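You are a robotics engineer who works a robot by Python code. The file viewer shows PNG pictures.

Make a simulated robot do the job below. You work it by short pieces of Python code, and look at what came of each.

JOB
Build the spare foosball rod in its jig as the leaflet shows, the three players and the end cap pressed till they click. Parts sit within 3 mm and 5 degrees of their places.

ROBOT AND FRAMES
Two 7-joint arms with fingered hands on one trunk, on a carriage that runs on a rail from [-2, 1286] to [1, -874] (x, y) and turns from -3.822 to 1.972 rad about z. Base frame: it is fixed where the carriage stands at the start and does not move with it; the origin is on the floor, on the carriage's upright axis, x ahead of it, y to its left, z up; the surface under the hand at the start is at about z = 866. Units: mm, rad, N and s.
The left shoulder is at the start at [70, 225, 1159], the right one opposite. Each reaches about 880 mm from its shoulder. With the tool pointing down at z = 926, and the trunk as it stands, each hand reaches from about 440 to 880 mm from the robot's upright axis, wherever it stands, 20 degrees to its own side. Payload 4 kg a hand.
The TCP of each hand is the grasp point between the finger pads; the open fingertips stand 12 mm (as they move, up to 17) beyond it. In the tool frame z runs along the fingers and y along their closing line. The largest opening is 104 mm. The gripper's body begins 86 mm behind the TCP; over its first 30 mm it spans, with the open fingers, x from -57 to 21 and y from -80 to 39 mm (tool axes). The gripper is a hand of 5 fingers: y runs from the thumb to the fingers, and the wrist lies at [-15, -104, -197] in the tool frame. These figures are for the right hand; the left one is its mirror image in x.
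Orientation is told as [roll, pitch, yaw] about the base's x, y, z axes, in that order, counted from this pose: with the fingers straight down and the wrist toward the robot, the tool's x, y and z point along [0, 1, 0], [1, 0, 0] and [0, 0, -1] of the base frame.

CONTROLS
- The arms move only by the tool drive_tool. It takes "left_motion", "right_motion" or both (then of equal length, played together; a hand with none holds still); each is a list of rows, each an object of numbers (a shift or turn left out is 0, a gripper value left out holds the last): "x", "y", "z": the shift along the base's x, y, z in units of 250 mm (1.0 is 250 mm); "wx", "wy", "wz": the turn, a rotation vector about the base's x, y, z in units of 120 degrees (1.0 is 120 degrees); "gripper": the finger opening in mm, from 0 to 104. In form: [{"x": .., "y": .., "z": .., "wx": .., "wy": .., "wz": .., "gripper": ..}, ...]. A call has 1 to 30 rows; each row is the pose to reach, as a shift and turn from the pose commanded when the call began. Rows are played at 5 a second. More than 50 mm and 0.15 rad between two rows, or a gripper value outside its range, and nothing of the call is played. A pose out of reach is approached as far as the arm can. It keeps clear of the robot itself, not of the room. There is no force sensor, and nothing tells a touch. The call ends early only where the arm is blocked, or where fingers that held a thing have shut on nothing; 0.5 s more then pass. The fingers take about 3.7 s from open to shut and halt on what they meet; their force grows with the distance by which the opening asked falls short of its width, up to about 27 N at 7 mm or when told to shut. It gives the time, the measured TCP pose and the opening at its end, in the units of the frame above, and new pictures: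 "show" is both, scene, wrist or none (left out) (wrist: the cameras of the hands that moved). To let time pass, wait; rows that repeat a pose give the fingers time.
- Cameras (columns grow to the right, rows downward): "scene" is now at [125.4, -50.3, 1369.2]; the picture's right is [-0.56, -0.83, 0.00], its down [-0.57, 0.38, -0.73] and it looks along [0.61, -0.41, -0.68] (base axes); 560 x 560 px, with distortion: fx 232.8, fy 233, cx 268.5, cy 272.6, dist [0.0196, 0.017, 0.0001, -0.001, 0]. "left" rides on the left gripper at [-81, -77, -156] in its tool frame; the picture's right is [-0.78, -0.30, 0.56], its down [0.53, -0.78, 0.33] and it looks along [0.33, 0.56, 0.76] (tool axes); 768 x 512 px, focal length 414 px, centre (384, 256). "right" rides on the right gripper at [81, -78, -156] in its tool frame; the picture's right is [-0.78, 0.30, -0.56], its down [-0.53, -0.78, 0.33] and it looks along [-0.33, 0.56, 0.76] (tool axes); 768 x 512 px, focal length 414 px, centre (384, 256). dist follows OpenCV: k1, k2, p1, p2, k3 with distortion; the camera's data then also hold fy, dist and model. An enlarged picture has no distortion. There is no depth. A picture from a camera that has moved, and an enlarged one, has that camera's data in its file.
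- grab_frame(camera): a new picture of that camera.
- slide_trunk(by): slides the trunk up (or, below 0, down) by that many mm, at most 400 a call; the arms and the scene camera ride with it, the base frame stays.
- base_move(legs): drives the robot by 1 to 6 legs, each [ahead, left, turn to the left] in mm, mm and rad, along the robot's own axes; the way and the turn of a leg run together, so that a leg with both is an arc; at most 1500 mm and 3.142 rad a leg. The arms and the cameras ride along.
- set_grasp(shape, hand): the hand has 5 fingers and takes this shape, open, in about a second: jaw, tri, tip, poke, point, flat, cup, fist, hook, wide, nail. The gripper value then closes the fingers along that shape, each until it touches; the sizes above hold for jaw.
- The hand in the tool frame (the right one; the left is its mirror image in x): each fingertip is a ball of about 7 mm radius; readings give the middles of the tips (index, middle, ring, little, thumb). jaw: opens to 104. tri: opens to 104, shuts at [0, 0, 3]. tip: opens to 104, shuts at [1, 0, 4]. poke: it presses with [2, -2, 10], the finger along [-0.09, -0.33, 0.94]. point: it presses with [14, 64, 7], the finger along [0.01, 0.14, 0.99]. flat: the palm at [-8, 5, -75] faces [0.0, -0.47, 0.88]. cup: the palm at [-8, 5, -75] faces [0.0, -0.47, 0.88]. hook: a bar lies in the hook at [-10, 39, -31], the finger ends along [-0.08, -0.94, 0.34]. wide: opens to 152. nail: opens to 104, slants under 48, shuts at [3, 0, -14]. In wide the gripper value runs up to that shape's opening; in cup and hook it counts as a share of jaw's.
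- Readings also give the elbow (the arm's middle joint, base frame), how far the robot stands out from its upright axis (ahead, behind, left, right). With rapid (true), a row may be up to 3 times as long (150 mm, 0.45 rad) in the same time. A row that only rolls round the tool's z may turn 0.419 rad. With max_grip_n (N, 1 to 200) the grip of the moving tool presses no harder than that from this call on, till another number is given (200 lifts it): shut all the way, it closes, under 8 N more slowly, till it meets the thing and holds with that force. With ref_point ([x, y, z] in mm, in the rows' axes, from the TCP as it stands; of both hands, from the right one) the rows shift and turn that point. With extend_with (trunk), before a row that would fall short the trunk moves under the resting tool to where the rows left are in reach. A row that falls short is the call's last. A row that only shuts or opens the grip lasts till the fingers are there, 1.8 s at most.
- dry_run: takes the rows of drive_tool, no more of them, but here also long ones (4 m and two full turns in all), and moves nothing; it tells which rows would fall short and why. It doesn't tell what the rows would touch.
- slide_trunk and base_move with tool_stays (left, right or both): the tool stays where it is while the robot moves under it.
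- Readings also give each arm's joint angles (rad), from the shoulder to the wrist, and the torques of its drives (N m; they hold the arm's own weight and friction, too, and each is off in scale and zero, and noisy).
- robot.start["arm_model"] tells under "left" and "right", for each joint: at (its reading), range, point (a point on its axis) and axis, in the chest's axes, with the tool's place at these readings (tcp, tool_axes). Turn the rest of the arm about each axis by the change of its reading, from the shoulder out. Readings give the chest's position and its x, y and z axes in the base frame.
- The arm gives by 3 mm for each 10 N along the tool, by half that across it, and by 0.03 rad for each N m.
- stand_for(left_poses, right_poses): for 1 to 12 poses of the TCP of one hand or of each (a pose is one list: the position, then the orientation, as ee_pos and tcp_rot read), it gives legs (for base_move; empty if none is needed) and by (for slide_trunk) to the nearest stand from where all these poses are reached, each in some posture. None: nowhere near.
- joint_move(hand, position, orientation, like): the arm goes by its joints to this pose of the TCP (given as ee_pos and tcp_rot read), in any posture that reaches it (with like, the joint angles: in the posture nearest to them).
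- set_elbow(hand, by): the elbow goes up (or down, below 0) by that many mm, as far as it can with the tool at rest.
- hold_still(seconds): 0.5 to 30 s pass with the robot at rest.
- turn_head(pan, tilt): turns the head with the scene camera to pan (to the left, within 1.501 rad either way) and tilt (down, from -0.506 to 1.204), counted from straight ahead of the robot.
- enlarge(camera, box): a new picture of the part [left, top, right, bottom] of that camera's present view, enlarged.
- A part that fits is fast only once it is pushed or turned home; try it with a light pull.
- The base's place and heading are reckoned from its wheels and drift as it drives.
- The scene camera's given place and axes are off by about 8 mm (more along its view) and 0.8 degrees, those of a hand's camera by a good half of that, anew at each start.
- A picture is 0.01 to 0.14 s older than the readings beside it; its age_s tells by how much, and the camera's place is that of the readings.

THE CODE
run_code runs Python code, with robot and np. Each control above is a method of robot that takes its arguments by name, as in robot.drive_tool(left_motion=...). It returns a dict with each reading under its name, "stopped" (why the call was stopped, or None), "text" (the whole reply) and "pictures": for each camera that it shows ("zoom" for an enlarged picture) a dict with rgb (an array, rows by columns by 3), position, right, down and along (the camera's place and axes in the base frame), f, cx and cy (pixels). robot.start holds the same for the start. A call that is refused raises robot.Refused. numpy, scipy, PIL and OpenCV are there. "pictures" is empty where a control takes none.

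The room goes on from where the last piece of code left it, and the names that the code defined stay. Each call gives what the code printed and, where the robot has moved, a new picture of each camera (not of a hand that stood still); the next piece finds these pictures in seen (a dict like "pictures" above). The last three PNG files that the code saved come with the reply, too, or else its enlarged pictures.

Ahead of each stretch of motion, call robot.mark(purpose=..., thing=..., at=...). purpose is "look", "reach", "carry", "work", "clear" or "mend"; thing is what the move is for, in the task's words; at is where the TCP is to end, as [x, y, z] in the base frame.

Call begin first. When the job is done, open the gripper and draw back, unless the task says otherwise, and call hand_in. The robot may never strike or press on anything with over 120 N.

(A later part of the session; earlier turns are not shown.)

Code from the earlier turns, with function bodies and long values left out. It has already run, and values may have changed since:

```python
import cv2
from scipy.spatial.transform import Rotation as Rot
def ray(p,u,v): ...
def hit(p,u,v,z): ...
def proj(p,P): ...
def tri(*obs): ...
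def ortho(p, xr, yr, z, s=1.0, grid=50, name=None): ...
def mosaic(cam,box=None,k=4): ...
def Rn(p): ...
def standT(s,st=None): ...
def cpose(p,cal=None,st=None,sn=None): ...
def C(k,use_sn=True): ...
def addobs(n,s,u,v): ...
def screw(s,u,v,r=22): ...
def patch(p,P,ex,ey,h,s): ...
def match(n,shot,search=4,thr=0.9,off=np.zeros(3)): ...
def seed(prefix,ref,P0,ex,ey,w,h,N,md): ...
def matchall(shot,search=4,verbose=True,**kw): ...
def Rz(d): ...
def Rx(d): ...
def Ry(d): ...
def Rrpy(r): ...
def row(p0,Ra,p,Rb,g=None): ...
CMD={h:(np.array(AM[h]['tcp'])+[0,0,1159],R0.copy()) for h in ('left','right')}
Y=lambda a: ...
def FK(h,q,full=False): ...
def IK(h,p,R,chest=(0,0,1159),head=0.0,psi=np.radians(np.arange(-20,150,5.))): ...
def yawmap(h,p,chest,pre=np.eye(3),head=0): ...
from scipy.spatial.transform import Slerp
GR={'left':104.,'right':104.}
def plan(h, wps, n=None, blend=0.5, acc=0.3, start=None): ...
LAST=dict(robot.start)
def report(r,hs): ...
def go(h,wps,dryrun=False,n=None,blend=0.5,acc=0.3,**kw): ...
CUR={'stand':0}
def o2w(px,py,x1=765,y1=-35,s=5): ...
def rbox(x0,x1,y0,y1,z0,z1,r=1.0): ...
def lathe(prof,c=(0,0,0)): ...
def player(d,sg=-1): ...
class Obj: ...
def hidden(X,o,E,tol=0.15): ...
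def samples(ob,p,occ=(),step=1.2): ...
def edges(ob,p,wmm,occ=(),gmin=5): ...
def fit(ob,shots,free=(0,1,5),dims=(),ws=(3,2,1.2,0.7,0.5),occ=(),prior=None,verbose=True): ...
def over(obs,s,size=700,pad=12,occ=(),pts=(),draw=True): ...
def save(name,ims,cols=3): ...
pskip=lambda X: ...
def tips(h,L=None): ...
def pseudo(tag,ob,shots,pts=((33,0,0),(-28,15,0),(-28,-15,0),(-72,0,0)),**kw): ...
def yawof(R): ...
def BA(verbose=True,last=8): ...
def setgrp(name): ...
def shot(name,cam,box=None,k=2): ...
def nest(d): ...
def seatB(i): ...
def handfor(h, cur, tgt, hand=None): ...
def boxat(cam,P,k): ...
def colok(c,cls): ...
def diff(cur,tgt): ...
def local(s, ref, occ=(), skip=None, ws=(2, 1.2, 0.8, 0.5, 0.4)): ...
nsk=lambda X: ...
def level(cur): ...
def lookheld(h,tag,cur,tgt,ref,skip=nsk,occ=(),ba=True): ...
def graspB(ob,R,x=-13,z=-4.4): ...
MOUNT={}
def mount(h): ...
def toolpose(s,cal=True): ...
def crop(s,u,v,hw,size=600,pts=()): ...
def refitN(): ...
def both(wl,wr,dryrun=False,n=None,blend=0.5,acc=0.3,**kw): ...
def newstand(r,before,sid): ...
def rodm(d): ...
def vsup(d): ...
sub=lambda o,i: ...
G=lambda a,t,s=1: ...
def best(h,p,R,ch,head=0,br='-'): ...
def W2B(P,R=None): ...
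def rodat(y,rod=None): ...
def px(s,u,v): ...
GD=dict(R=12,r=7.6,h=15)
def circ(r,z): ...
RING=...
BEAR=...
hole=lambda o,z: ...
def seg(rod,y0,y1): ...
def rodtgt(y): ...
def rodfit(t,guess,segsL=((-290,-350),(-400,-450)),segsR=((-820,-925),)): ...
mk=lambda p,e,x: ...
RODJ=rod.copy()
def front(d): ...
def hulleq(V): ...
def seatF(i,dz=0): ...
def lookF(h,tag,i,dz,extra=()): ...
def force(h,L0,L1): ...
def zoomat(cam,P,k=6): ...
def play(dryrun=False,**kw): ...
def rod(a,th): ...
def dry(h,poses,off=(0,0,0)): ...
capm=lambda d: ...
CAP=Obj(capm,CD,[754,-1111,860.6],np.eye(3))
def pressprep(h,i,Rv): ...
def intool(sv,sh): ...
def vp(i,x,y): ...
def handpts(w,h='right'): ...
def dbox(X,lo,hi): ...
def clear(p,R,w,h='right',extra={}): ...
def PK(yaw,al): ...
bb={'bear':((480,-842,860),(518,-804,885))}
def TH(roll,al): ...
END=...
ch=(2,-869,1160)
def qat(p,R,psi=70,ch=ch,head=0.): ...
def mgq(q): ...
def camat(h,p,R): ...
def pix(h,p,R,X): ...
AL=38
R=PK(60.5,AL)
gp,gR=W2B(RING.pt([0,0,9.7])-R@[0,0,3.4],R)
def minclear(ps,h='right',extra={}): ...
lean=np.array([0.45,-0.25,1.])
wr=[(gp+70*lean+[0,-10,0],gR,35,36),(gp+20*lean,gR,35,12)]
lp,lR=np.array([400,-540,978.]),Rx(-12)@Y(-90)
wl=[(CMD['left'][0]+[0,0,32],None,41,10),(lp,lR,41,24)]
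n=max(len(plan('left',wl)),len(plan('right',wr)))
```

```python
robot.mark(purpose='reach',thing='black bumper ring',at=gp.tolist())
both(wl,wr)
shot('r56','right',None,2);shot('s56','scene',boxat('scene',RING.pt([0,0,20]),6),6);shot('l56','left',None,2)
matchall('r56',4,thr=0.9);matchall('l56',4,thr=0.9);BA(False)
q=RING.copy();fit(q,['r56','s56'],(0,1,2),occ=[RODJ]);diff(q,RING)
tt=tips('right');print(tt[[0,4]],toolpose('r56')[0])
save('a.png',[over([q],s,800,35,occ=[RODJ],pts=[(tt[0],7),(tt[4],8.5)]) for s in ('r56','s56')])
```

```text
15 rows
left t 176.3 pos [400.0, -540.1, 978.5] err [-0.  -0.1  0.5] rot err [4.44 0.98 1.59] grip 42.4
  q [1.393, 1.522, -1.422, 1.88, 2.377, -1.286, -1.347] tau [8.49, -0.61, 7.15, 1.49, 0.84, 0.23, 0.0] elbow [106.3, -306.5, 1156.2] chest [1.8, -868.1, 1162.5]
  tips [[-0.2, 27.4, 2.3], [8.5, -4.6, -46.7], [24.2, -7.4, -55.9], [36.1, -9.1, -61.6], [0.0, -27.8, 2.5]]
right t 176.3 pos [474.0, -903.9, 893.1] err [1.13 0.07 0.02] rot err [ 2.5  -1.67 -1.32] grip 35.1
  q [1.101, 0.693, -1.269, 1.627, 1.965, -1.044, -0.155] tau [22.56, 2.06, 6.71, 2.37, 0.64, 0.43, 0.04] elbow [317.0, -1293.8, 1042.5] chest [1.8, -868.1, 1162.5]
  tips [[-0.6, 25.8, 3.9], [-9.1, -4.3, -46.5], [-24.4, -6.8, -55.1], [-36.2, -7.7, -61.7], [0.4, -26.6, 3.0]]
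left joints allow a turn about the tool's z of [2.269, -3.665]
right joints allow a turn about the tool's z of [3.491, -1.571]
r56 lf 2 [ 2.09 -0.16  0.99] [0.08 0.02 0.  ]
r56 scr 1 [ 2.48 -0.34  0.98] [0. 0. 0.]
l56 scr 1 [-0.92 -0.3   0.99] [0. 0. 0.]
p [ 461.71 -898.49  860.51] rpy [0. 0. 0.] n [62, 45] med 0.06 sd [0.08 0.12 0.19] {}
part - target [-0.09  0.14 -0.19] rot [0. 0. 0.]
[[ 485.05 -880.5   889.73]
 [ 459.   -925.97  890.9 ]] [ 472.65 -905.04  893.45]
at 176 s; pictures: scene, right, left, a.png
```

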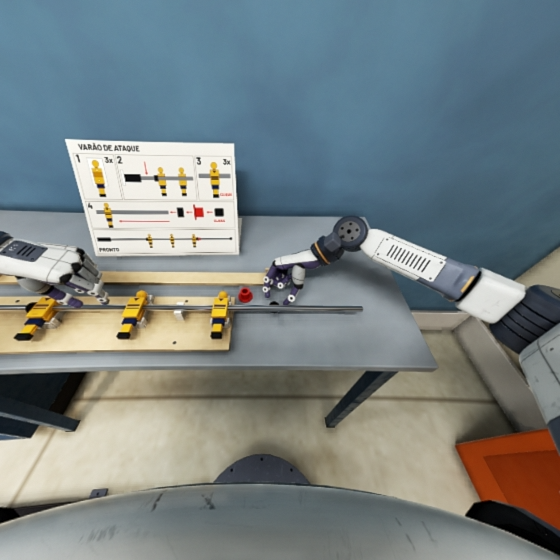

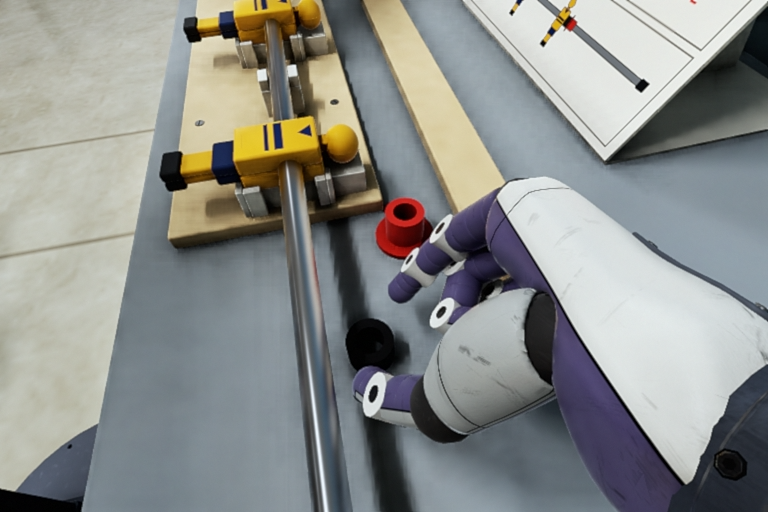

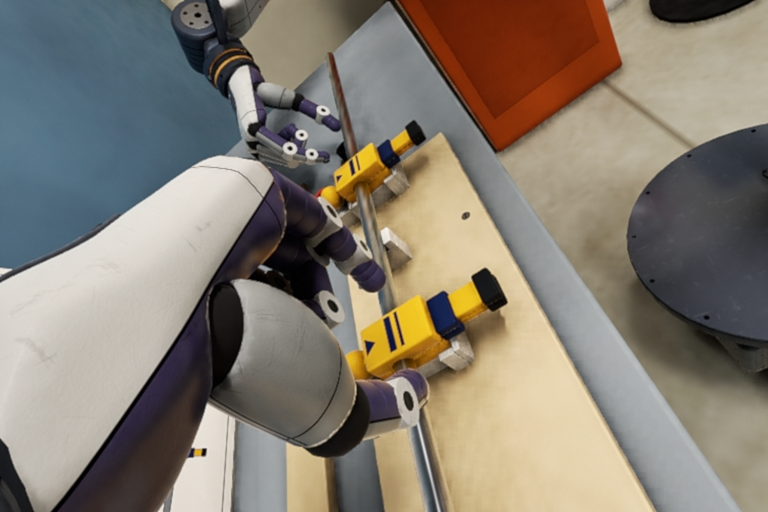

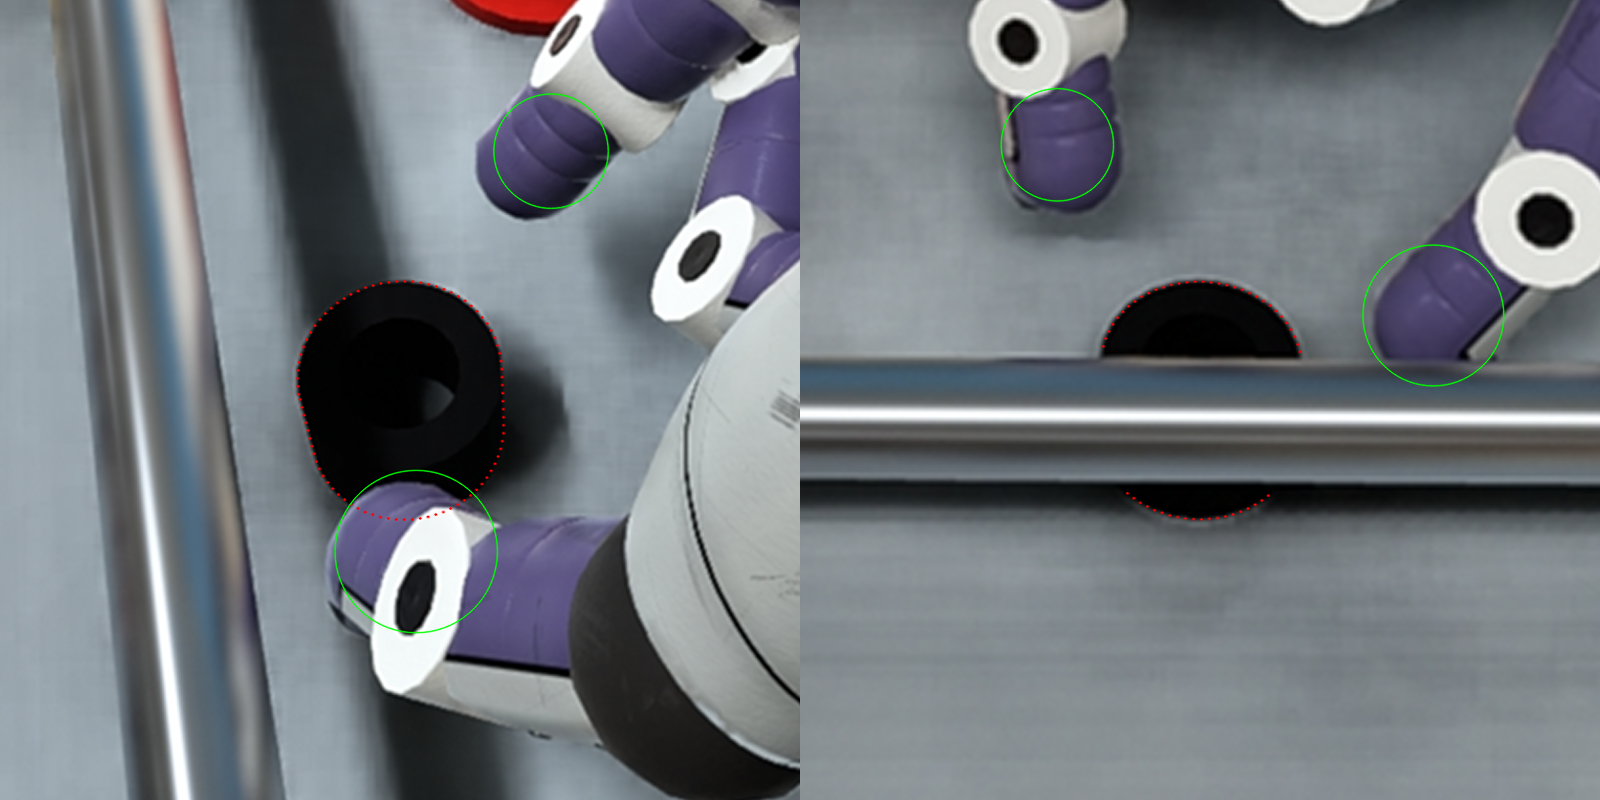

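```python
RING=q
def tipsw(h,s):
    o,T=toolpose(s);return o+np.array(LAST[h+'_fingertips'])@T.T
go('right',[(gp+[0,0,0.3],gR,None,6)],acc=0.5)
shot('r57','right',None,2);shot('s57','scene',boxat('scene',RING.pt([0,0,20]),6),6)
matchall('r57',4,thr=0.9);BA(False)
q=RING.copy();fit(q,['r57','s57'],(0,1,2),occ=[RODJ]);diff(q,RING)
tt=tipsw('right','r57');o,T=toolpose('r57');print(tt[[0,4]],o,'ring in tool',(q.pt([0,0,10])-o)@T)
save('a.png',[over([q],s,800,25,occ=[RODJ],pts=[(tt[0],7),(tt[4],8)]) for s in ('r57','s57')])
```

```text
6 rows
right t 178.0 pos [463.8, -899.0, 874.1] err [-0.07 -0.03  0.72] rot err [ 1.51 -3.42 -4.33] grip 35.1
  q [1.077, 0.693, -1.3, 1.641, 1.951, -0.998, -0.168] tau [21.98, 2.07, 6.96, 2.74, 0.73, 0.31, 0.02] elbow [317.2, -1294.3, 1037.1] chest [1.9, -868.0, 1162.9]
  tips [[-0.6, 25.8, 3.9], [-9.1, -4.3, -46.5], [-24.4, -6.8, -55.1], [-36.2, -7.7, -61.7], [0.4, -26.6, 3.0]]
right joints allow a turn about the tool's z of [3.665, -1.745]
r57 lf 1 [-0.71 -0.21  0.99] [0. 0. 0.]
r57 scr 1 [0.06 0.15 0.98] [0. 0. 0.]
p [ 461.51 -898.36  860.98] rpy [0. 0. 0.] n [54, 44] med 0.06 sd [0.1  0.11 0.2 ] {}
part - target [-0.2   0.14  0.47] rot [0. 0. 0.]
[[ 474.77 -876.31  870.21]
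 [ 448.55 -921.68  871.38]] [ 463.63 -899.67  873.58] ring in tool [0.36 0.08 3.58]
at 178 s; pictures: scene, right, a.png
```

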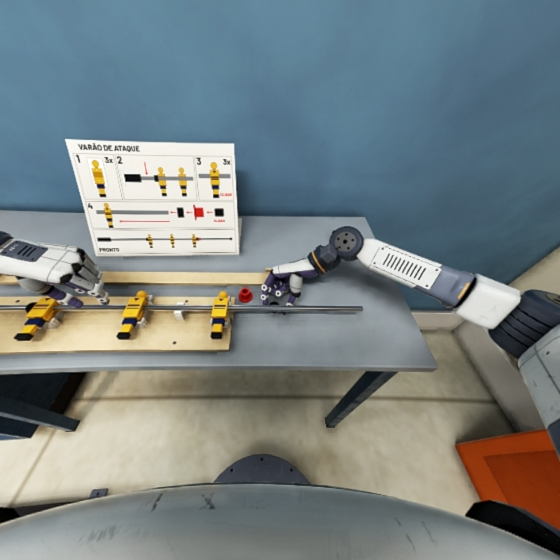

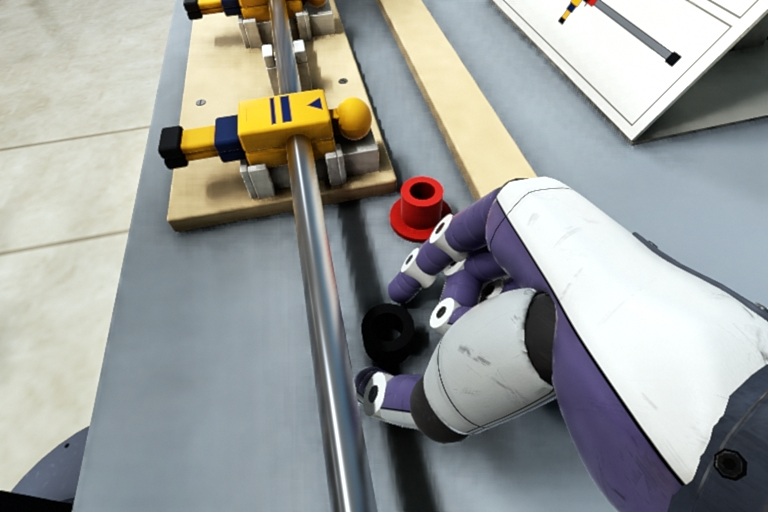

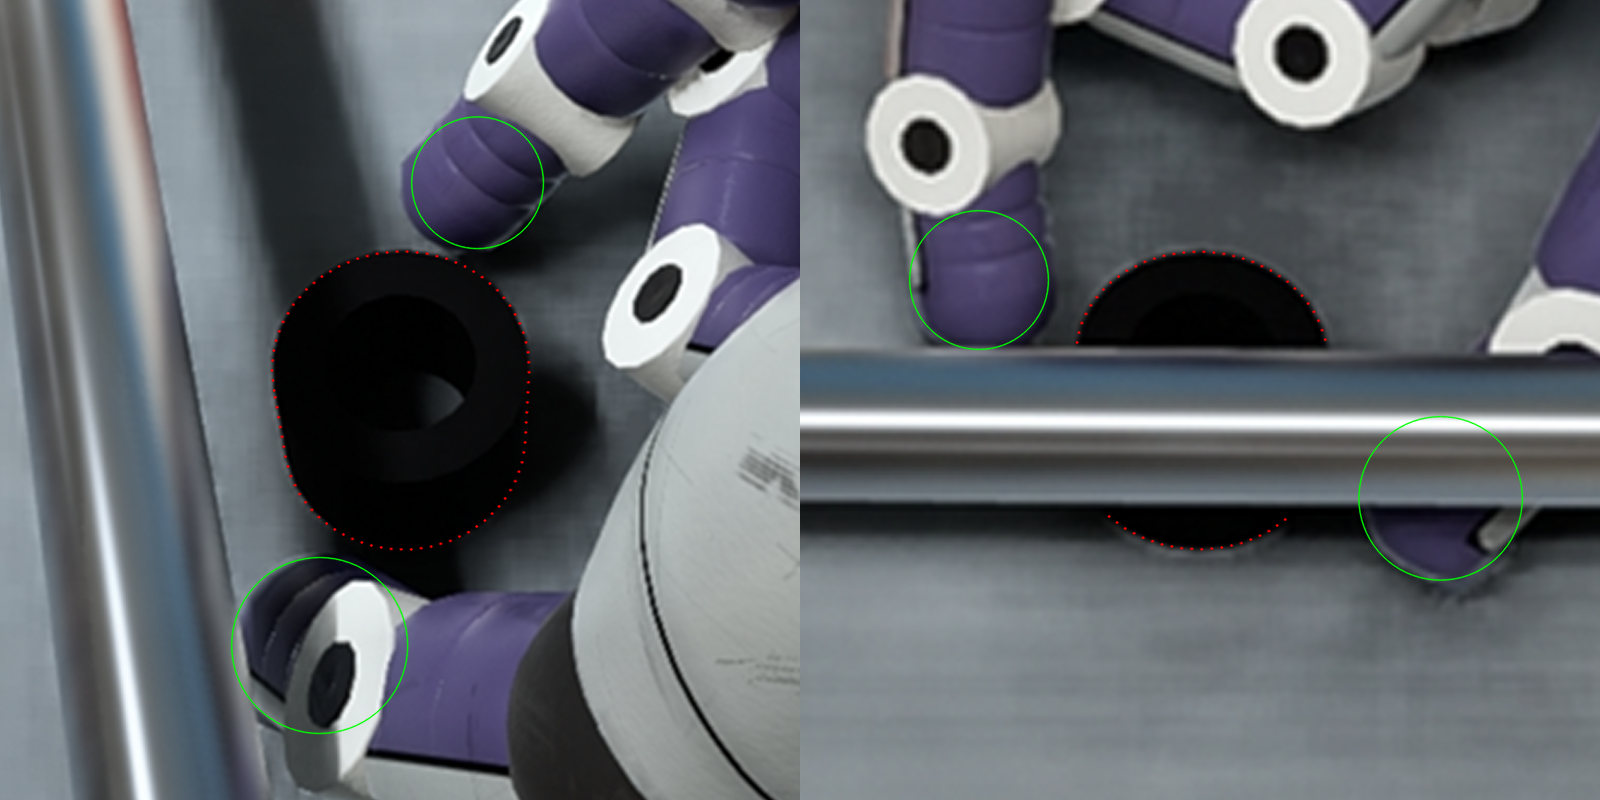

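```python
play(right=[(*CMD['right'],17)],max_grip_n=12)
shot('r58','right',None,2);shot('s58','scene',boxat('scene',RING.pt([0,0,20]),6),6)
matchall('r58',4,thr=0.9);BA(False)
q=RING.copy();fit(q,['r58','s58'],(0,1,2,3,4),occ=[RODJ]);diff(q,RING)
tt=tipsw('right','r58');o,T=toolpose('r58');print(tt[[0,4]],o,'ring in tool',(q.pt([0,0,10])-o)@T)
save('a.png',[over([q],s,800,25,occ=[RODJ],pts=[(tt[0],7),(tt[4],8)]) for s in ('r58','s58')])
```

```text
right t 179.4 pos [463.7, -898.9, 874.2] err [-0.17  0.07  0.82] rot err [ 1.51 -3.42 -4.33] grip 19.9
  q [1.077, 0.693, -1.3, 1.641, 1.951, -1.0, -0.168] tau [22.59, 2.71, 6.78, 2.71, 0.69, 0.39, 0.02] elbow [317.2, -1294.3, 1037.1] chest [1.9, -868.0, 1162.9]
  tips [[1.9, 16.5, 3.9], [-8.8, -3.5, -53.0], [-24.0, -7.0, -59.9], [-35.6, -7.2, -65.7], [-0.1, -18.0, 2.9]]
right joints allow a turn about the tool's z of [3.665, -1.745]
r58 lf 1 [-0.7  -0.21  0.99] [0. 0. 0.]
r58 scr 1 [0.1  0.12 0.97] [0. 0. 0.]
p [ 460.48 -898.83  862.1 ] rpy [2.52 0.45 0.03] n [44, 45] med 0.07 sd [0.27 0.55 0.22 3.01 1.34] {}
part - target [-1.23 -0.33  1.6 ] rot [2.52 0.45 0.02]
[[ 468.34 -883.33  871.83]
 [ 453.12 -914.37  871.29]] [ 463.53 -899.6   873.7 ] ring in tool [ 1.18 -1.2   2.95]
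at 179 s; pictures: scene, right, a.png
```

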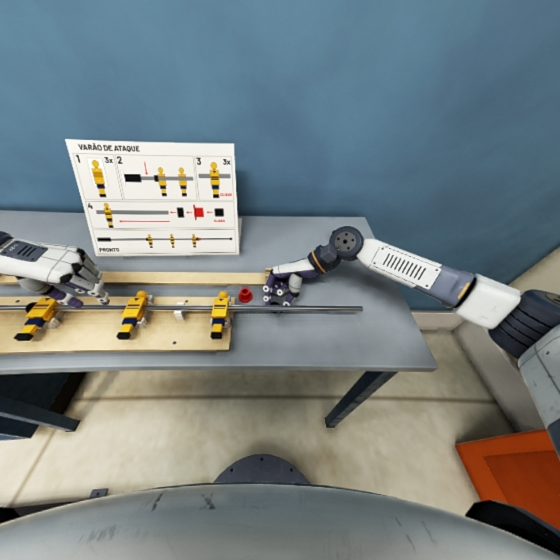

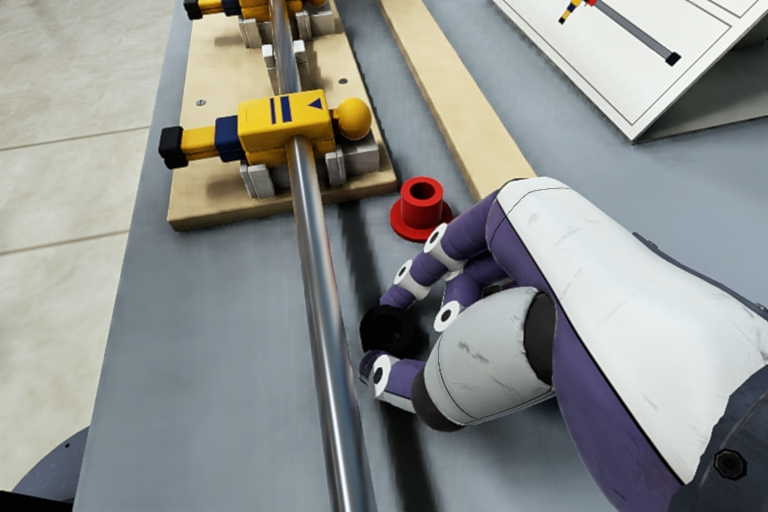

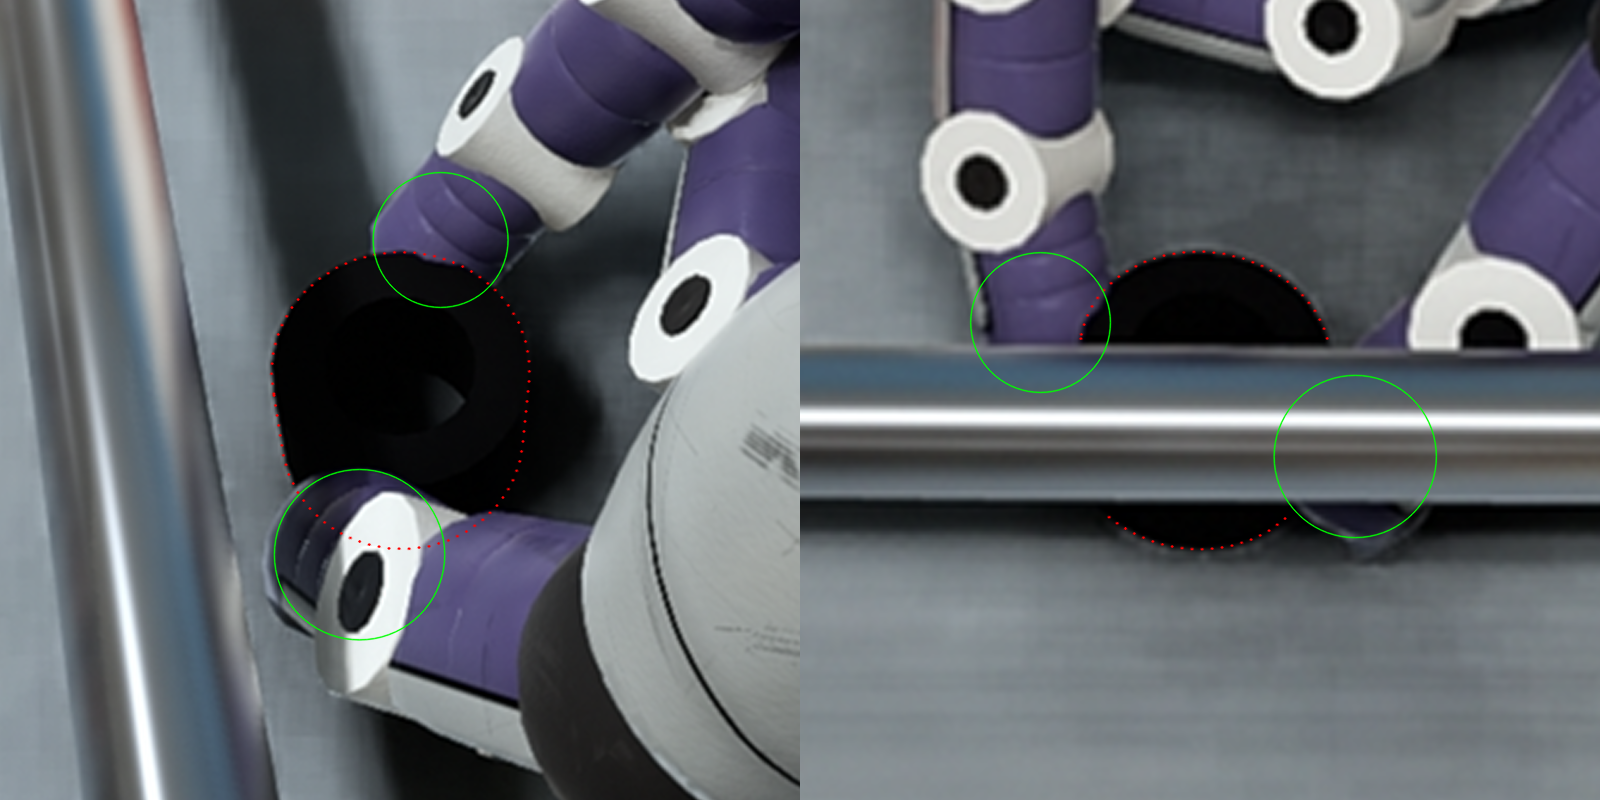

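```python
cur=RING.copy();fit(cur,['r58','s58'],(0,1,2),occ=[RODJ])
shot('s58e','scene',boxat('scene',END.p,6),6);shot('l58e','left',boxat('left',END.p,6),6)
for ss in (['r55','s58e'],['l58e','s58e'],['r55','l58e','s58e']):
    e=END.copy();fit(e,ss,(0,1,2),ws=(2,1.2,.7,.5))
END=e
save('a.png',[over([END],s,600,5) for s in ('r55','s58e','l58e')])
def onrod(y,cur,Rt,hand=None,end=None):
    # wanted pose of the held part: its bottom face at y on the rod's axis, its axis along the rod, hand as near Rt as may be
    end=end or END;hR=CMD['right'][1] if hand is None else hand
    A,b=standT(CUR['stand']);Rp=Rt@hR.T@cur.R;ax=end.R[:,2]
    v=np.cross(Rp[:,2],ax);D=Rot.from_rotvec(v/max(np.linalg.norm(v),1e-9)*np.arcsin(min(1,np.linalg.norm(v)))).as_matrix()
    t=cur.copy();t.R=D@Rp;t.p=end.p+ax*(y-end.p[1])/ax[1];return t
tgt=onrod(END.p[1]-8,cur,TH(0,AL));tp_,tR=handfor('right',cur,tgt);print(tp_,tR.T)
p0,Ra=CMD['right'];S=Slerp([0,1],Rot.from_matrix([Ra,tR]));Sm=lambda t:S(t).as_matrix()
wps=[(p0+45*lean,Ra,None,12),(np.array([486,-975,945.]),Sm(0.25),None),(np.array([462,-1090,938.]),Sm(0.7),None),(tp_+[2,-6,10],Sm(0.97),None),(tp_,tR,None,8)]
ps=plan('right',wps)
for p,R,g in ps: print(p.round(),clear(p,R,22,'right',bb),round(np.hypot(np.hypot(p[0]-436,p[2]-902),min(p[1]+1100,0))-7-18),qat(p,R,78).round(2))
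print(len(ps))
```

```text
p [ 460.57 -899.27  862.03] rpy [0. 0. 0.] n [44, 45] med 0.08 sd [0.11 0.14 0.21] {}
p [  436.09 -1100.72   902.77] rpy [90.    0.    0.06] n [86, 95] med 0.07 sd [0.08 0.12 0.14] {}
p [  436.08 -1100.75   902.73] rpy [90.    0.    0.06] n [47, 95] med 0.05 sd [0.13 0.21 0.2 ] {}
p [  436.07 -1100.72   902.74] rpy [90.    0.    0.06] n [86, 48, 95] med 0.08 sd [0.06 0.12 0.11] {}
[  435.2  -1119.48   905.53] [[ 0.   -0.62 -0.79]
 [-1.   -0.    0.  ]
 [-0.    0.79 -0.62]]
[ 465. -899.  875.] {'table': 3.5, 'rack': 13.9, 'post': 7.8, 'rod': 10.8} 14 [ 1.08  0.69 -1.3   1.64  1.95 -1.01 -0.16]
[ 467. -901.  880.] {'table': 8.2, 'rack': 16.2, 'post': 8.2, 'rod': 11.1} 13 [ 1.09  0.69 -1.3   1.64  1.96 -1.01 -0.16]
[ 470. -902.  888.] {'table': 16.0, 'rack': 21.8, 'post': 9.1, 'rod': 12.3} 12 [ 1.11  0.69 -1.3   1.63  1.97 -1.02 -0.16]
[ 475. -905.  898.] {'post': 10.9, 'rod': 13.9} 14 [ 1.13  0.7  -1.29  1.63  1.99 -1.04 -0.15]
[ 480. -908.  908.] {'post': 17.5, 'rod': 17.8} 19 [ 1.16  0.7  -1.29  1.62  2.01 -1.06 -0.15]
[ 483. -913.  918.] {'rod': 23.7} 25 [ 1.17  0.71 -1.29  1.61  2.03 -1.07 -0.19]
[ 485. -926.  925.] {} 29 [ 1.18  0.73 -1.28  1.61  2.09 -1.09 -0.34]
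[ 485. -941.  931.] {} 32 [ 1.19  0.76 -1.28  1.6   2.16 -1.11 -0.52]
[ 485. -956.  937.] {} 36 [ 1.2   0.79 -1.28  1.59  2.23 -1.15 -0.7 ]
[ 486. -971.  943.] {} 39 [ 1.2   0.82 -1.28  1.58  2.29 -1.19 -0.88]
[ 484. -985.  944.] {} 39 [ 1.2   0.85 -1.28  1.57  2.34 -1.23 -1.05]
[  481. -1000.   943.] {} 36 [ 1.2   0.87 -1.27  1.56  2.38 -1.28 -1.22]
[  478. -1015.   943.] {} 33 [ 1.19  0.9  -1.27  1.55  2.42 -1.33 -1.38]
[  475. -1029.   942.] {} 30 [ 1.18  0.92 -1.26  1.54  2.45 -1.39 -1.55]
[  472. -1044.   941.] {} 28 [ 1.18  0.94 -1.26  1.52  2.47 -1.45 -1.71]
[  469. -1059.   940.] {} 25 [ 1.17  0.96 -1.26  1.51  2.48 -1.52 -1.86]
[  465. -1073.   939.] {} 22 [ 1.17  0.97 -1.26  1.49  2.48 -1.58 -2.02]
[  462. -1087.   938.] {} 19 [ 1.16  0.99 -1.25  1.47  2.48 -1.64 -2.17]
[  457. -1097.   934.] {'rod': 20.1} 13 [ 1.15  1.   -1.25  1.47  2.47 -1.69 -2.32]
[  452. -1104.   929.] {'rod': 13.8} 7 [ 1.13  1.01 -1.24  1.47  2.45 -1.73 -2.47]
[  447. -1112.   924.] {'rod': 9.3} 2 [ 1.12  1.02 -1.23  1.47  2.42 -1.77 -2.61]
[  442. -1119.   919.] {'rod': 10.2} 1 [ 1.1   1.04 -1.22  1.48  2.39 -1.81 -2.76]
[  438. -1123.   914.] {'rod': 13.0} 1 [ 1.08  1.04 -1.21  1.48  2.36 -1.82 -2.88]
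[  436. -1122.   909.] {'rod': 11.9} -2 [ 1.07  1.04 -1.21  1.48  2.35 -1.82 -2.93]
[  435. -1120.   907.] {'rod': 9.9} -4 [ 1.07  1.04 -1.2   1.49  2.34 -1.82 -2.95]
[  435. -1119.   906.] {'rod': 9.3} -5 [ 1.06  1.03 -1.2   1.49  2.33 -1.82 -2.96]
26
at 179 s; pictures: a.png
```

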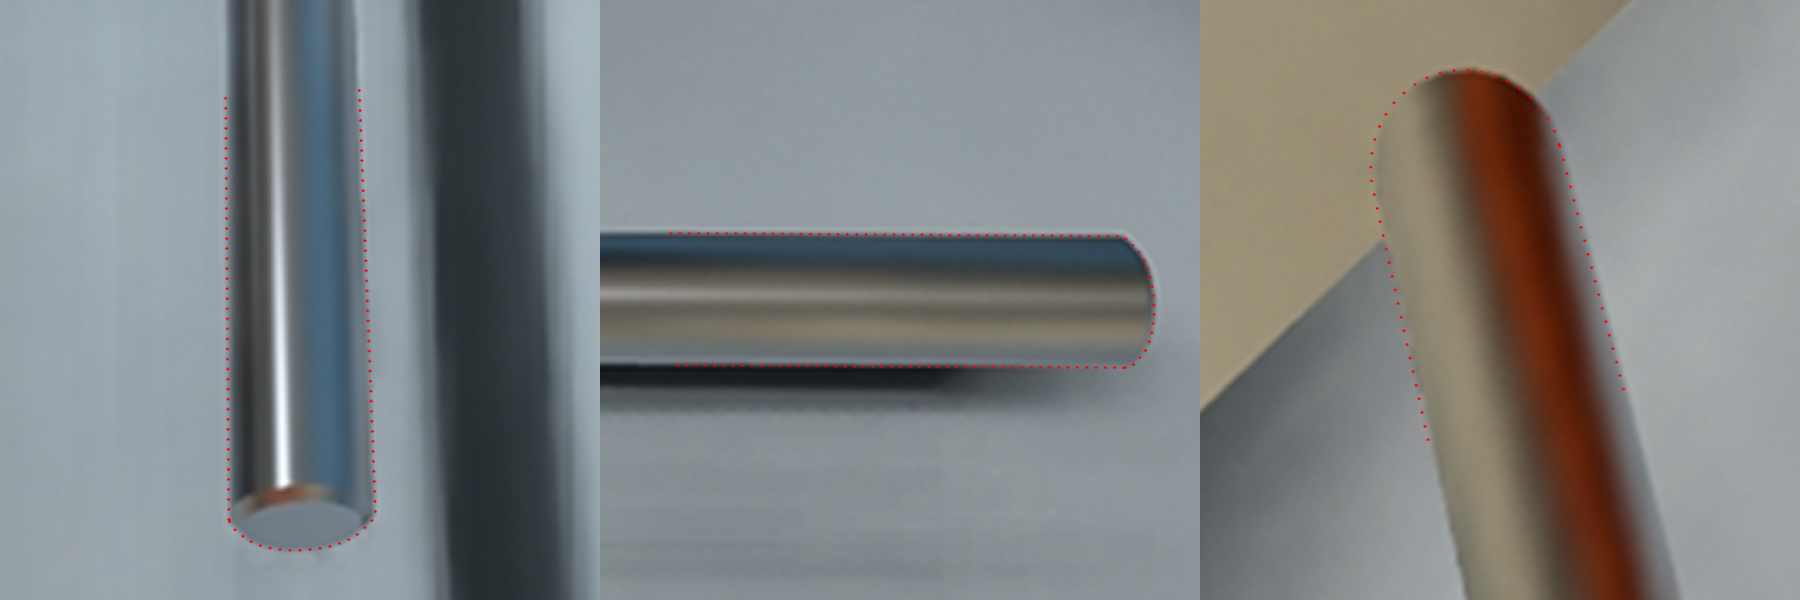

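```python
def partclear(cur,ps,hand0):
    V=np.concatenate([v for v,_ in cur.world()]);A,b=standT(CUR['stand']);L=((V-b)@A-hand0[0])@hand0[1];out=[]
    for p,R,g in ps:
        X=L@R.T+p;out.append(round(float(np.hypot(np.maximum(np.hypot(X[:,0]-436,X[:,2]-902.7)-7,0),np.minimum(X[:,1]+1100.3,0)).min()),1))
    return out
wps=[(p0+42*lean,Ra,None,13),(np.array([486,-975,945.]),Sm(0.25),None),(np.array([462,-1105,941.]),Sm(0.72),None),(tp_+[2,-14,10],Sm(0.97),None),(tp_,tR,None,8)]
ps=plan('right',wps);print(partclear(cur,ps,CMD['right']),minclear([(p,R,22) for p,R,g in ps[2:]],'right',bb))
d=go('right',wps,True);print(d)
def lookP(tag,cur,free=(0,1,2,3,5),ws=(3,2,1.2,.7,.5),useL=True,occ=(),hl=True,pad=14,loc=True):
    c=cur.pt([0,0,2]);ss=['r'+tag,'s'+tag]+(['l'+tag] if useL else [])
    shot(ss[0],'right',[256,216,512,408],4);shot(ss[1],'scene',boxat('scene',c,6),6)
    if useL: shot(ss[2],'left',boxat('left',c,6),6)
    rodo=Obj(lambda d:[(lathe([(7,-400),(7,0)]),'a')],{},END.p,END.R)
    ps=[local(s,END,[cur]) if loc else C(s) for s in ss];q=cur.copy()
    fit(q,ps,free,ws=ws,occ=[rodo]+list(occ))
    ax=END.R[:,2];off=lambda X:(X-END.p)-ax*((X-END.p)@ax)
    print('lead face off',off(q.p),'rear off',off(q.pt([0,0,q.d['h']])),'gap %.2f'%((q.p-END.p)@ax),'axis',np.degrees(np.cross(ax,q.R[:,2])))
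    ims=[over([q,END],p,640,pad) for p in ps];save('a.png',[(255*(i/255.)**0.6).astype(np.uint8) for i in ims]);return q,ps
if d.startswith('every'):
    robot.mark(purpose='carry',thing='black bumper ring',at=(tp_+[0,100,0]).tolist())
    go('right',wps)
    cur,pp=lookP('59',tgt)
```

```text
[19.7, 16.9, 14.6, 17.5, 22.5, 25.8, 29.0, 32.8, 37.1, 39.2, 37.7, 35.7, 33.7, 31.6, 29.6, 27.6, 25.5, 21.9, 15.0, 10.9, 14.1, 18.9, 16.3, 12.0, 9.9, 9.3] {'table': 17.3, 'rack': 22.8, 'post': 9.3, 'rod': 9.3}
26 rows
every row is in reach
right fingertips at the last pose, as now bent (base frame): [[419.0, -1118.0, 902.0], [440.0, -1156.0, 946.0], [443.0, -1151.0, 962.0], [443.0, -1149.0, 975.0], [453.0, -1117.0, 904.0]]
26 rows
right t 184.8 pos [434.6, -1120.4, 906.4] err [-0.6  -0.92  0.87] rot err [-0.59  5.55  5.1 ] grip 19.9
  q [0.787, 0.927, -0.757, 1.477, 2.171, -1.984, -2.834] tau [19.68, 8.34, 5.46, 2.53, 0.92, -0.2, 0.17] elbow [232.7, -1357.6, 1019.3] chest [1.9, -868.1, 1161.9]
  tips [[1.2, 15.9, 3.6], [-8.9, -3.9, -58.0], [-24.4, -4.1, -64.9], [-36.5, -5.9, -71.3], [-0.1, -17.3, 2.8]]
right joints allow a turn about the tool's z of [2.967, -0.175]
local r59 [ 0.66  0.   -1.27] 6
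local s59 [ 0.31  0.3  -0.44] 95
local l59 [-0.21  0.1  -0.33] 49
p [  433.67 -1108.59   904.27] rpy [ -90.57  -60.52 -179.13] n [61, 59, 57] med 0.12 sd [0.13 0.1  0.14 0.65 0.73] {}
lead face off [-2.41 -0.    1.53] rear off [-2.32 -0.    1.46] gap 7.87 axis [0.28 0.   0.31]
at 185 s; pictures: scene, right, a.png
```

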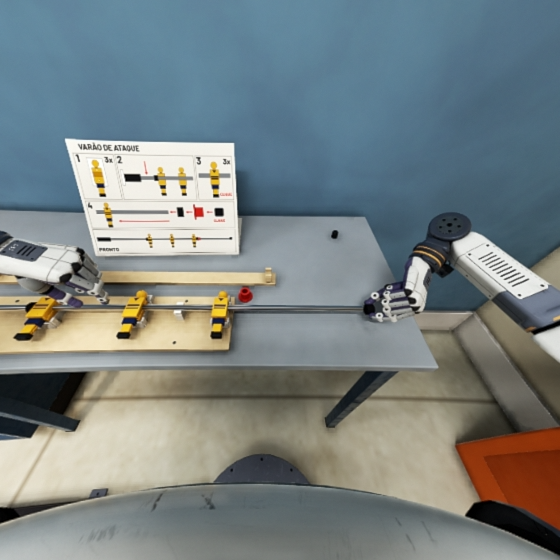

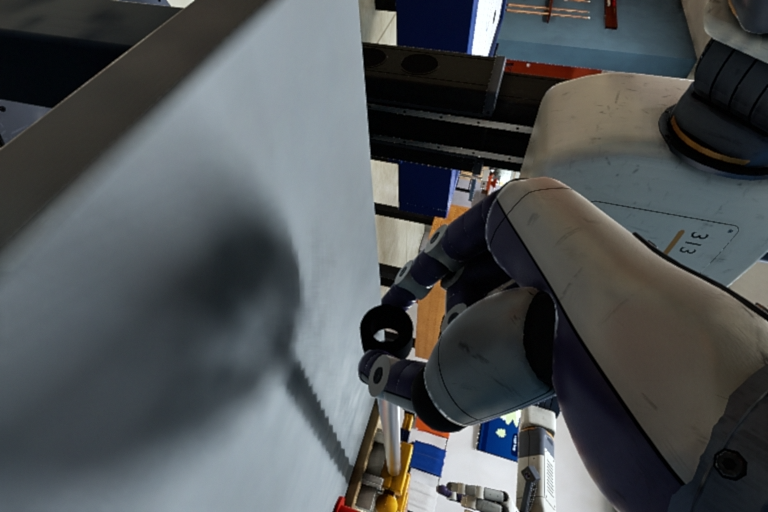

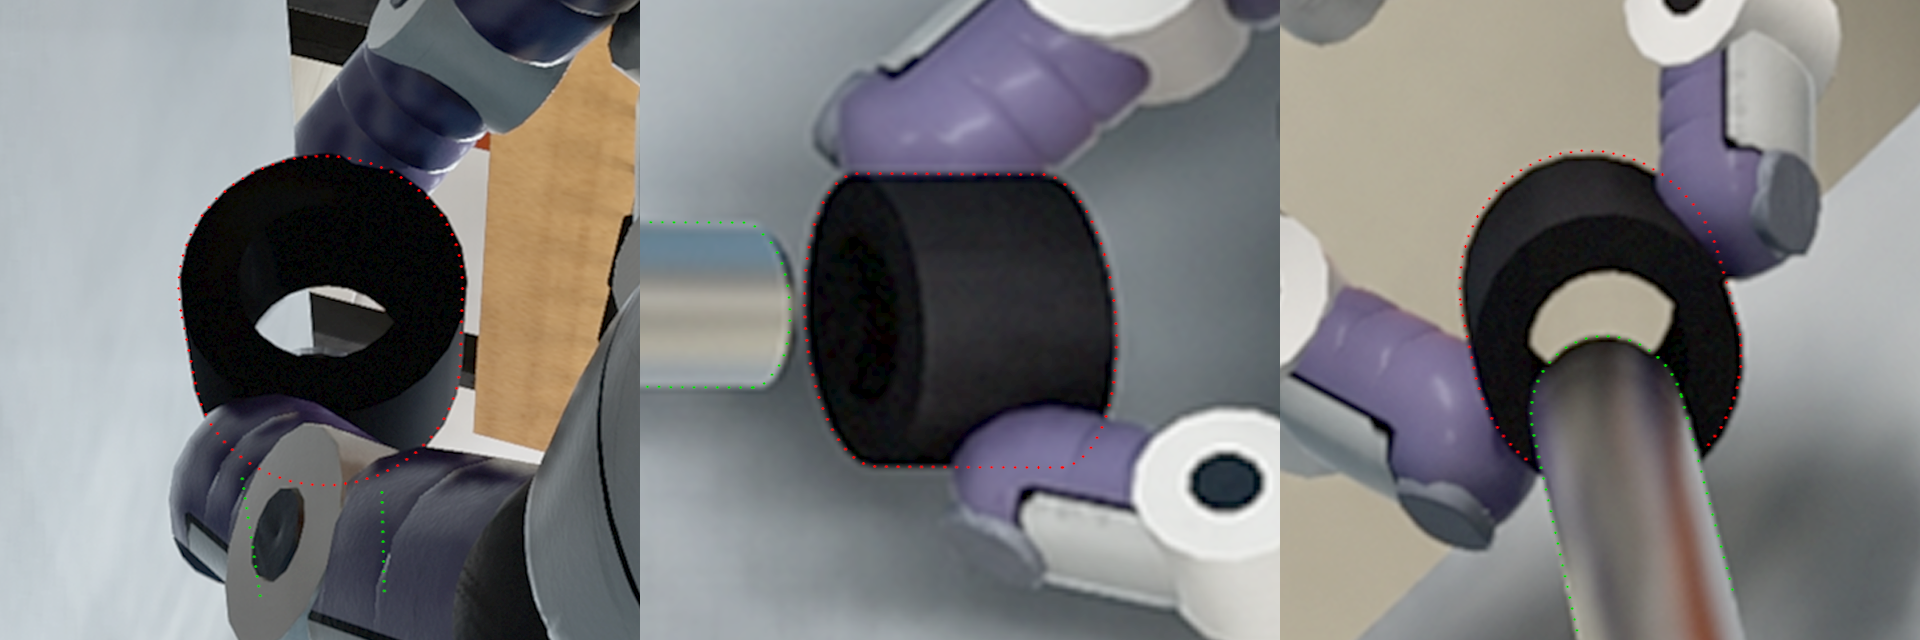

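```python
def rel(q):
    ax=END.R[:,2];off=lambda X:(X-END.p)-ax*((X-END.p)@ax)
    print('lead face off',off(q.p),'rear off',off(q.pt([0,0,q.d['h']])),'gap %.2f'%((q.p-END.p)@ax),'axis',np.degrees(np.cross(ax,q.R[:,2])))
rodo=Obj(lambda d:[(lathe([(7,-400),(7,0)]),'a')],{},END.p,END.R)
q=cur.copy();fit(q,pp[1:],(0,1,2,3,5),occ=[rodo]);rel(q)
q=cur.copy();fit(q,pp[1:],(0,1,2),occ=[rodo]);rel(q)
h0=hole(q,0);h0.d=dict(h0.d);fit(h0,[pp[2]],(0,2),dims=('r',),occ=[rodo],ws=(1,.7,.5));print(h0.p-END.p)
pr=local(pp[0],q)
h1=hole(q,q.d['h'])
ims=[over([q,END,hole(q,0)],p,640,6) for p in [pr]+pp[1:]]
def overc(obs,circs,p,size=640,pad=6,g=0.6):
    V=np.concatenate([v for v,_ in obs[0].world()]);uv=proj(p,V);sc=p['f']/((V.mean(0)-p['position'])@p['along'])
    c=(uv.max(0)+uv.min(0))/2;hw=(uv.max(0)-uv.min(0)).max()/2+pad*sc;k=size/2/hw
    im=(255*(over(obs,p,size,pad)/255.)**g).astype(np.uint8)
    for o in circs:
        for u in proj(p,o.world()[0][0]): cv2.circle(im,tuple(int(round(a*16)) for a in (u-c)*k+size/2),12,(255,255,0),-1,cv2.LINE_AA,4)
    return im
save('a.png',[overc([q,END],[hole(q,0),h1],p,g=0.45) for p in [pr]+pp[1:]])
```

```text
p [  433.86 -1108.79   903.89] rpy [ -90.32  -60.52 -179.12] n [59, 56] med 0.05 sd [0.14 0.13 0.19 0.71 0.71] {}
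lead face off [-2.22 -0.    1.15] rear off [-2.07 -0.    1.11] gap 8.07 axis [0.16 0.   0.54]
p [  433.89 -1108.79   903.91] rpy [ -90.57  -60.52 -179.13] n [59, 57] med 0.06 sd [0.1  0.13 0.13] {}
lead face off [-2.19 -0.    1.17] rear off [-2.1  -0.    1.09] gap 8.07 axis [0.28 0.   0.31]
p [  433.95 -1108.79   903.54] rpy [ -90.57  -60.52 -179.13] n [16] med 0.02 sd [0.32 0.52] {'r': 7.42}
[-2.12 -8.08  0.8 ]
local  [ 0.06 -0.67  0.65] 59
at 185 s; pictures: a.png
```

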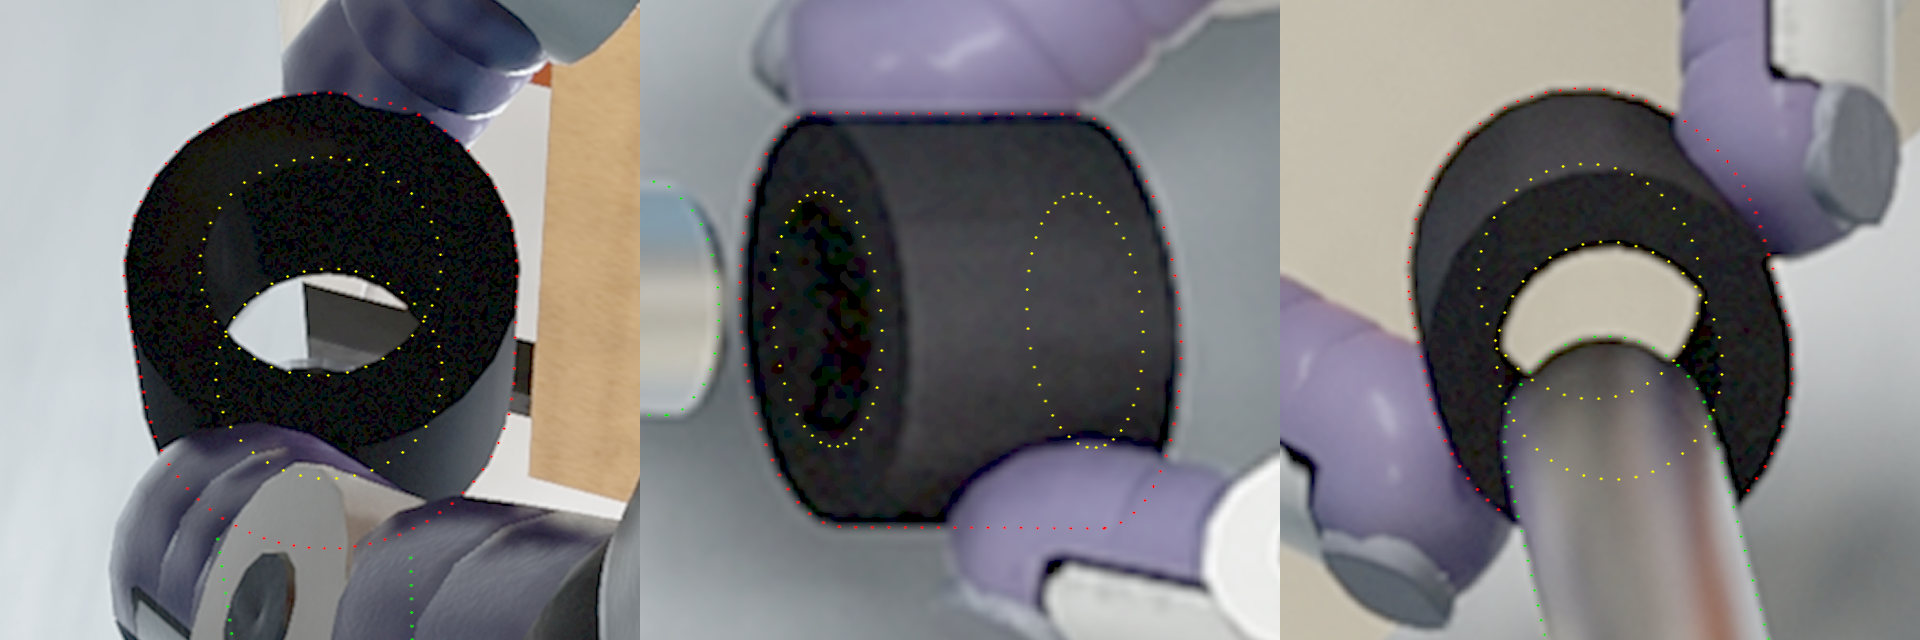

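```python
GD['r']=7.3;cur=q
def lookP(tag,cur,free=(0,1,2,3,5),ws=(3,2,1.2,.7,.5),occ=(),pad=6,g=0.5):
    c=cur.pt([0,0,2]);ss=['r'+tag,'s'+tag,'l'+tag]
    shot(ss[0],'right',[256,216,512,408],4);shot(ss[1],'scene',boxat('scene',c,6),6);shot(ss[2],'left',boxat('left',c,6),6)
    ps=[local(s,END,[cur]) for s in ss[1:]];q=cur.copy()
    fit(q,ps,free,ws=ws,occ=[rodo]+list(occ),prior=[10,10,10,.05,.05,.05]);rel(q)
    ps=[local(ss[0],q,ws=(3,2,1.2,.8,.5))]+ps
    save('a.png',[overc([q,END],[hole(q,0)],p,640,pad,g) for p in ps]);return q,ps
def step(d,n=4,h='right',R=None,**kw):
    p0,Ra=CMD[h];d=np.array(d,float);u=np.arange(1,n+1)/n;u=u*u*(3-2*u)
    Rs=[Ra]*n if R is None else Slerp([0,1],Rot.from_matrix([Ra,R]))(u).as_matrix()
    return play(**{h:[(p0+d*a,Q,GR[h]) for a,Q in zip(u,Rs)]},**kw)
def moved(o,d): c=o.copy();c.p=c.p+d;return c
robot.mark(purpose='carry',thing='black bumper ring',at=(CMD['right'][0]+[2,100,-1]).tolist())
p0,Ra=CMD['right']
play(right=[(p0+d,Ra,17) for d in ([0.7,0.8,-0.35],[1.5,2.2,-0.75],[1.85,4,-0.9],[1.85,5,-0.9])])
cur,pp=lookP('60',moved(cur,[2,5.5,-1]))
```

```text
right t 185.7 pos [436.7, -1115.5, 904.9] err [-0.35 -1.02  0.27] rot err [0.41 6.56 2.1 ] grip 20.0
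  q [0.791, 0.913, -0.761, 1.471, 2.166, -1.981, -2.826] tau [19.73, 8.22, 5.54, 2.92, 0.81, -0.05, 0.14] elbow [238.3, -1355.0, 1018.2] chest [1.9, -868.0, 1161.9]
  tips [[1.2, 15.9, 3.6], [-8.9, -3.9, -58.0], [-24.4, -4.1, -64.9], [-36.5, -5.9, -71.3], [2.9, -16.5, 2.1]]
right joints allow a turn about the tool's z of [2.967, -0.175]
local s60 [ 0.21  0.05 -0.3 ] 95
local l60 [-0.25  0.11 -0.39] 46
p [  436.4  -1104.06   902.28] rpy [-89.55 -60.52 178.81] n [48, 56] med 0.04 sd [0.18 0.2  0.25 0.94 0.8 ] {}
lead face off [ 0.33  0.   -0.46] rear off [ 0.09  0.   -0.4 ] gap 3.35 axis [-0.22 -0.   -0.86]
local r60 [ 0.69 -0.37 -1.17] 60
at 186 s; pictures: scene, right, a.png
```

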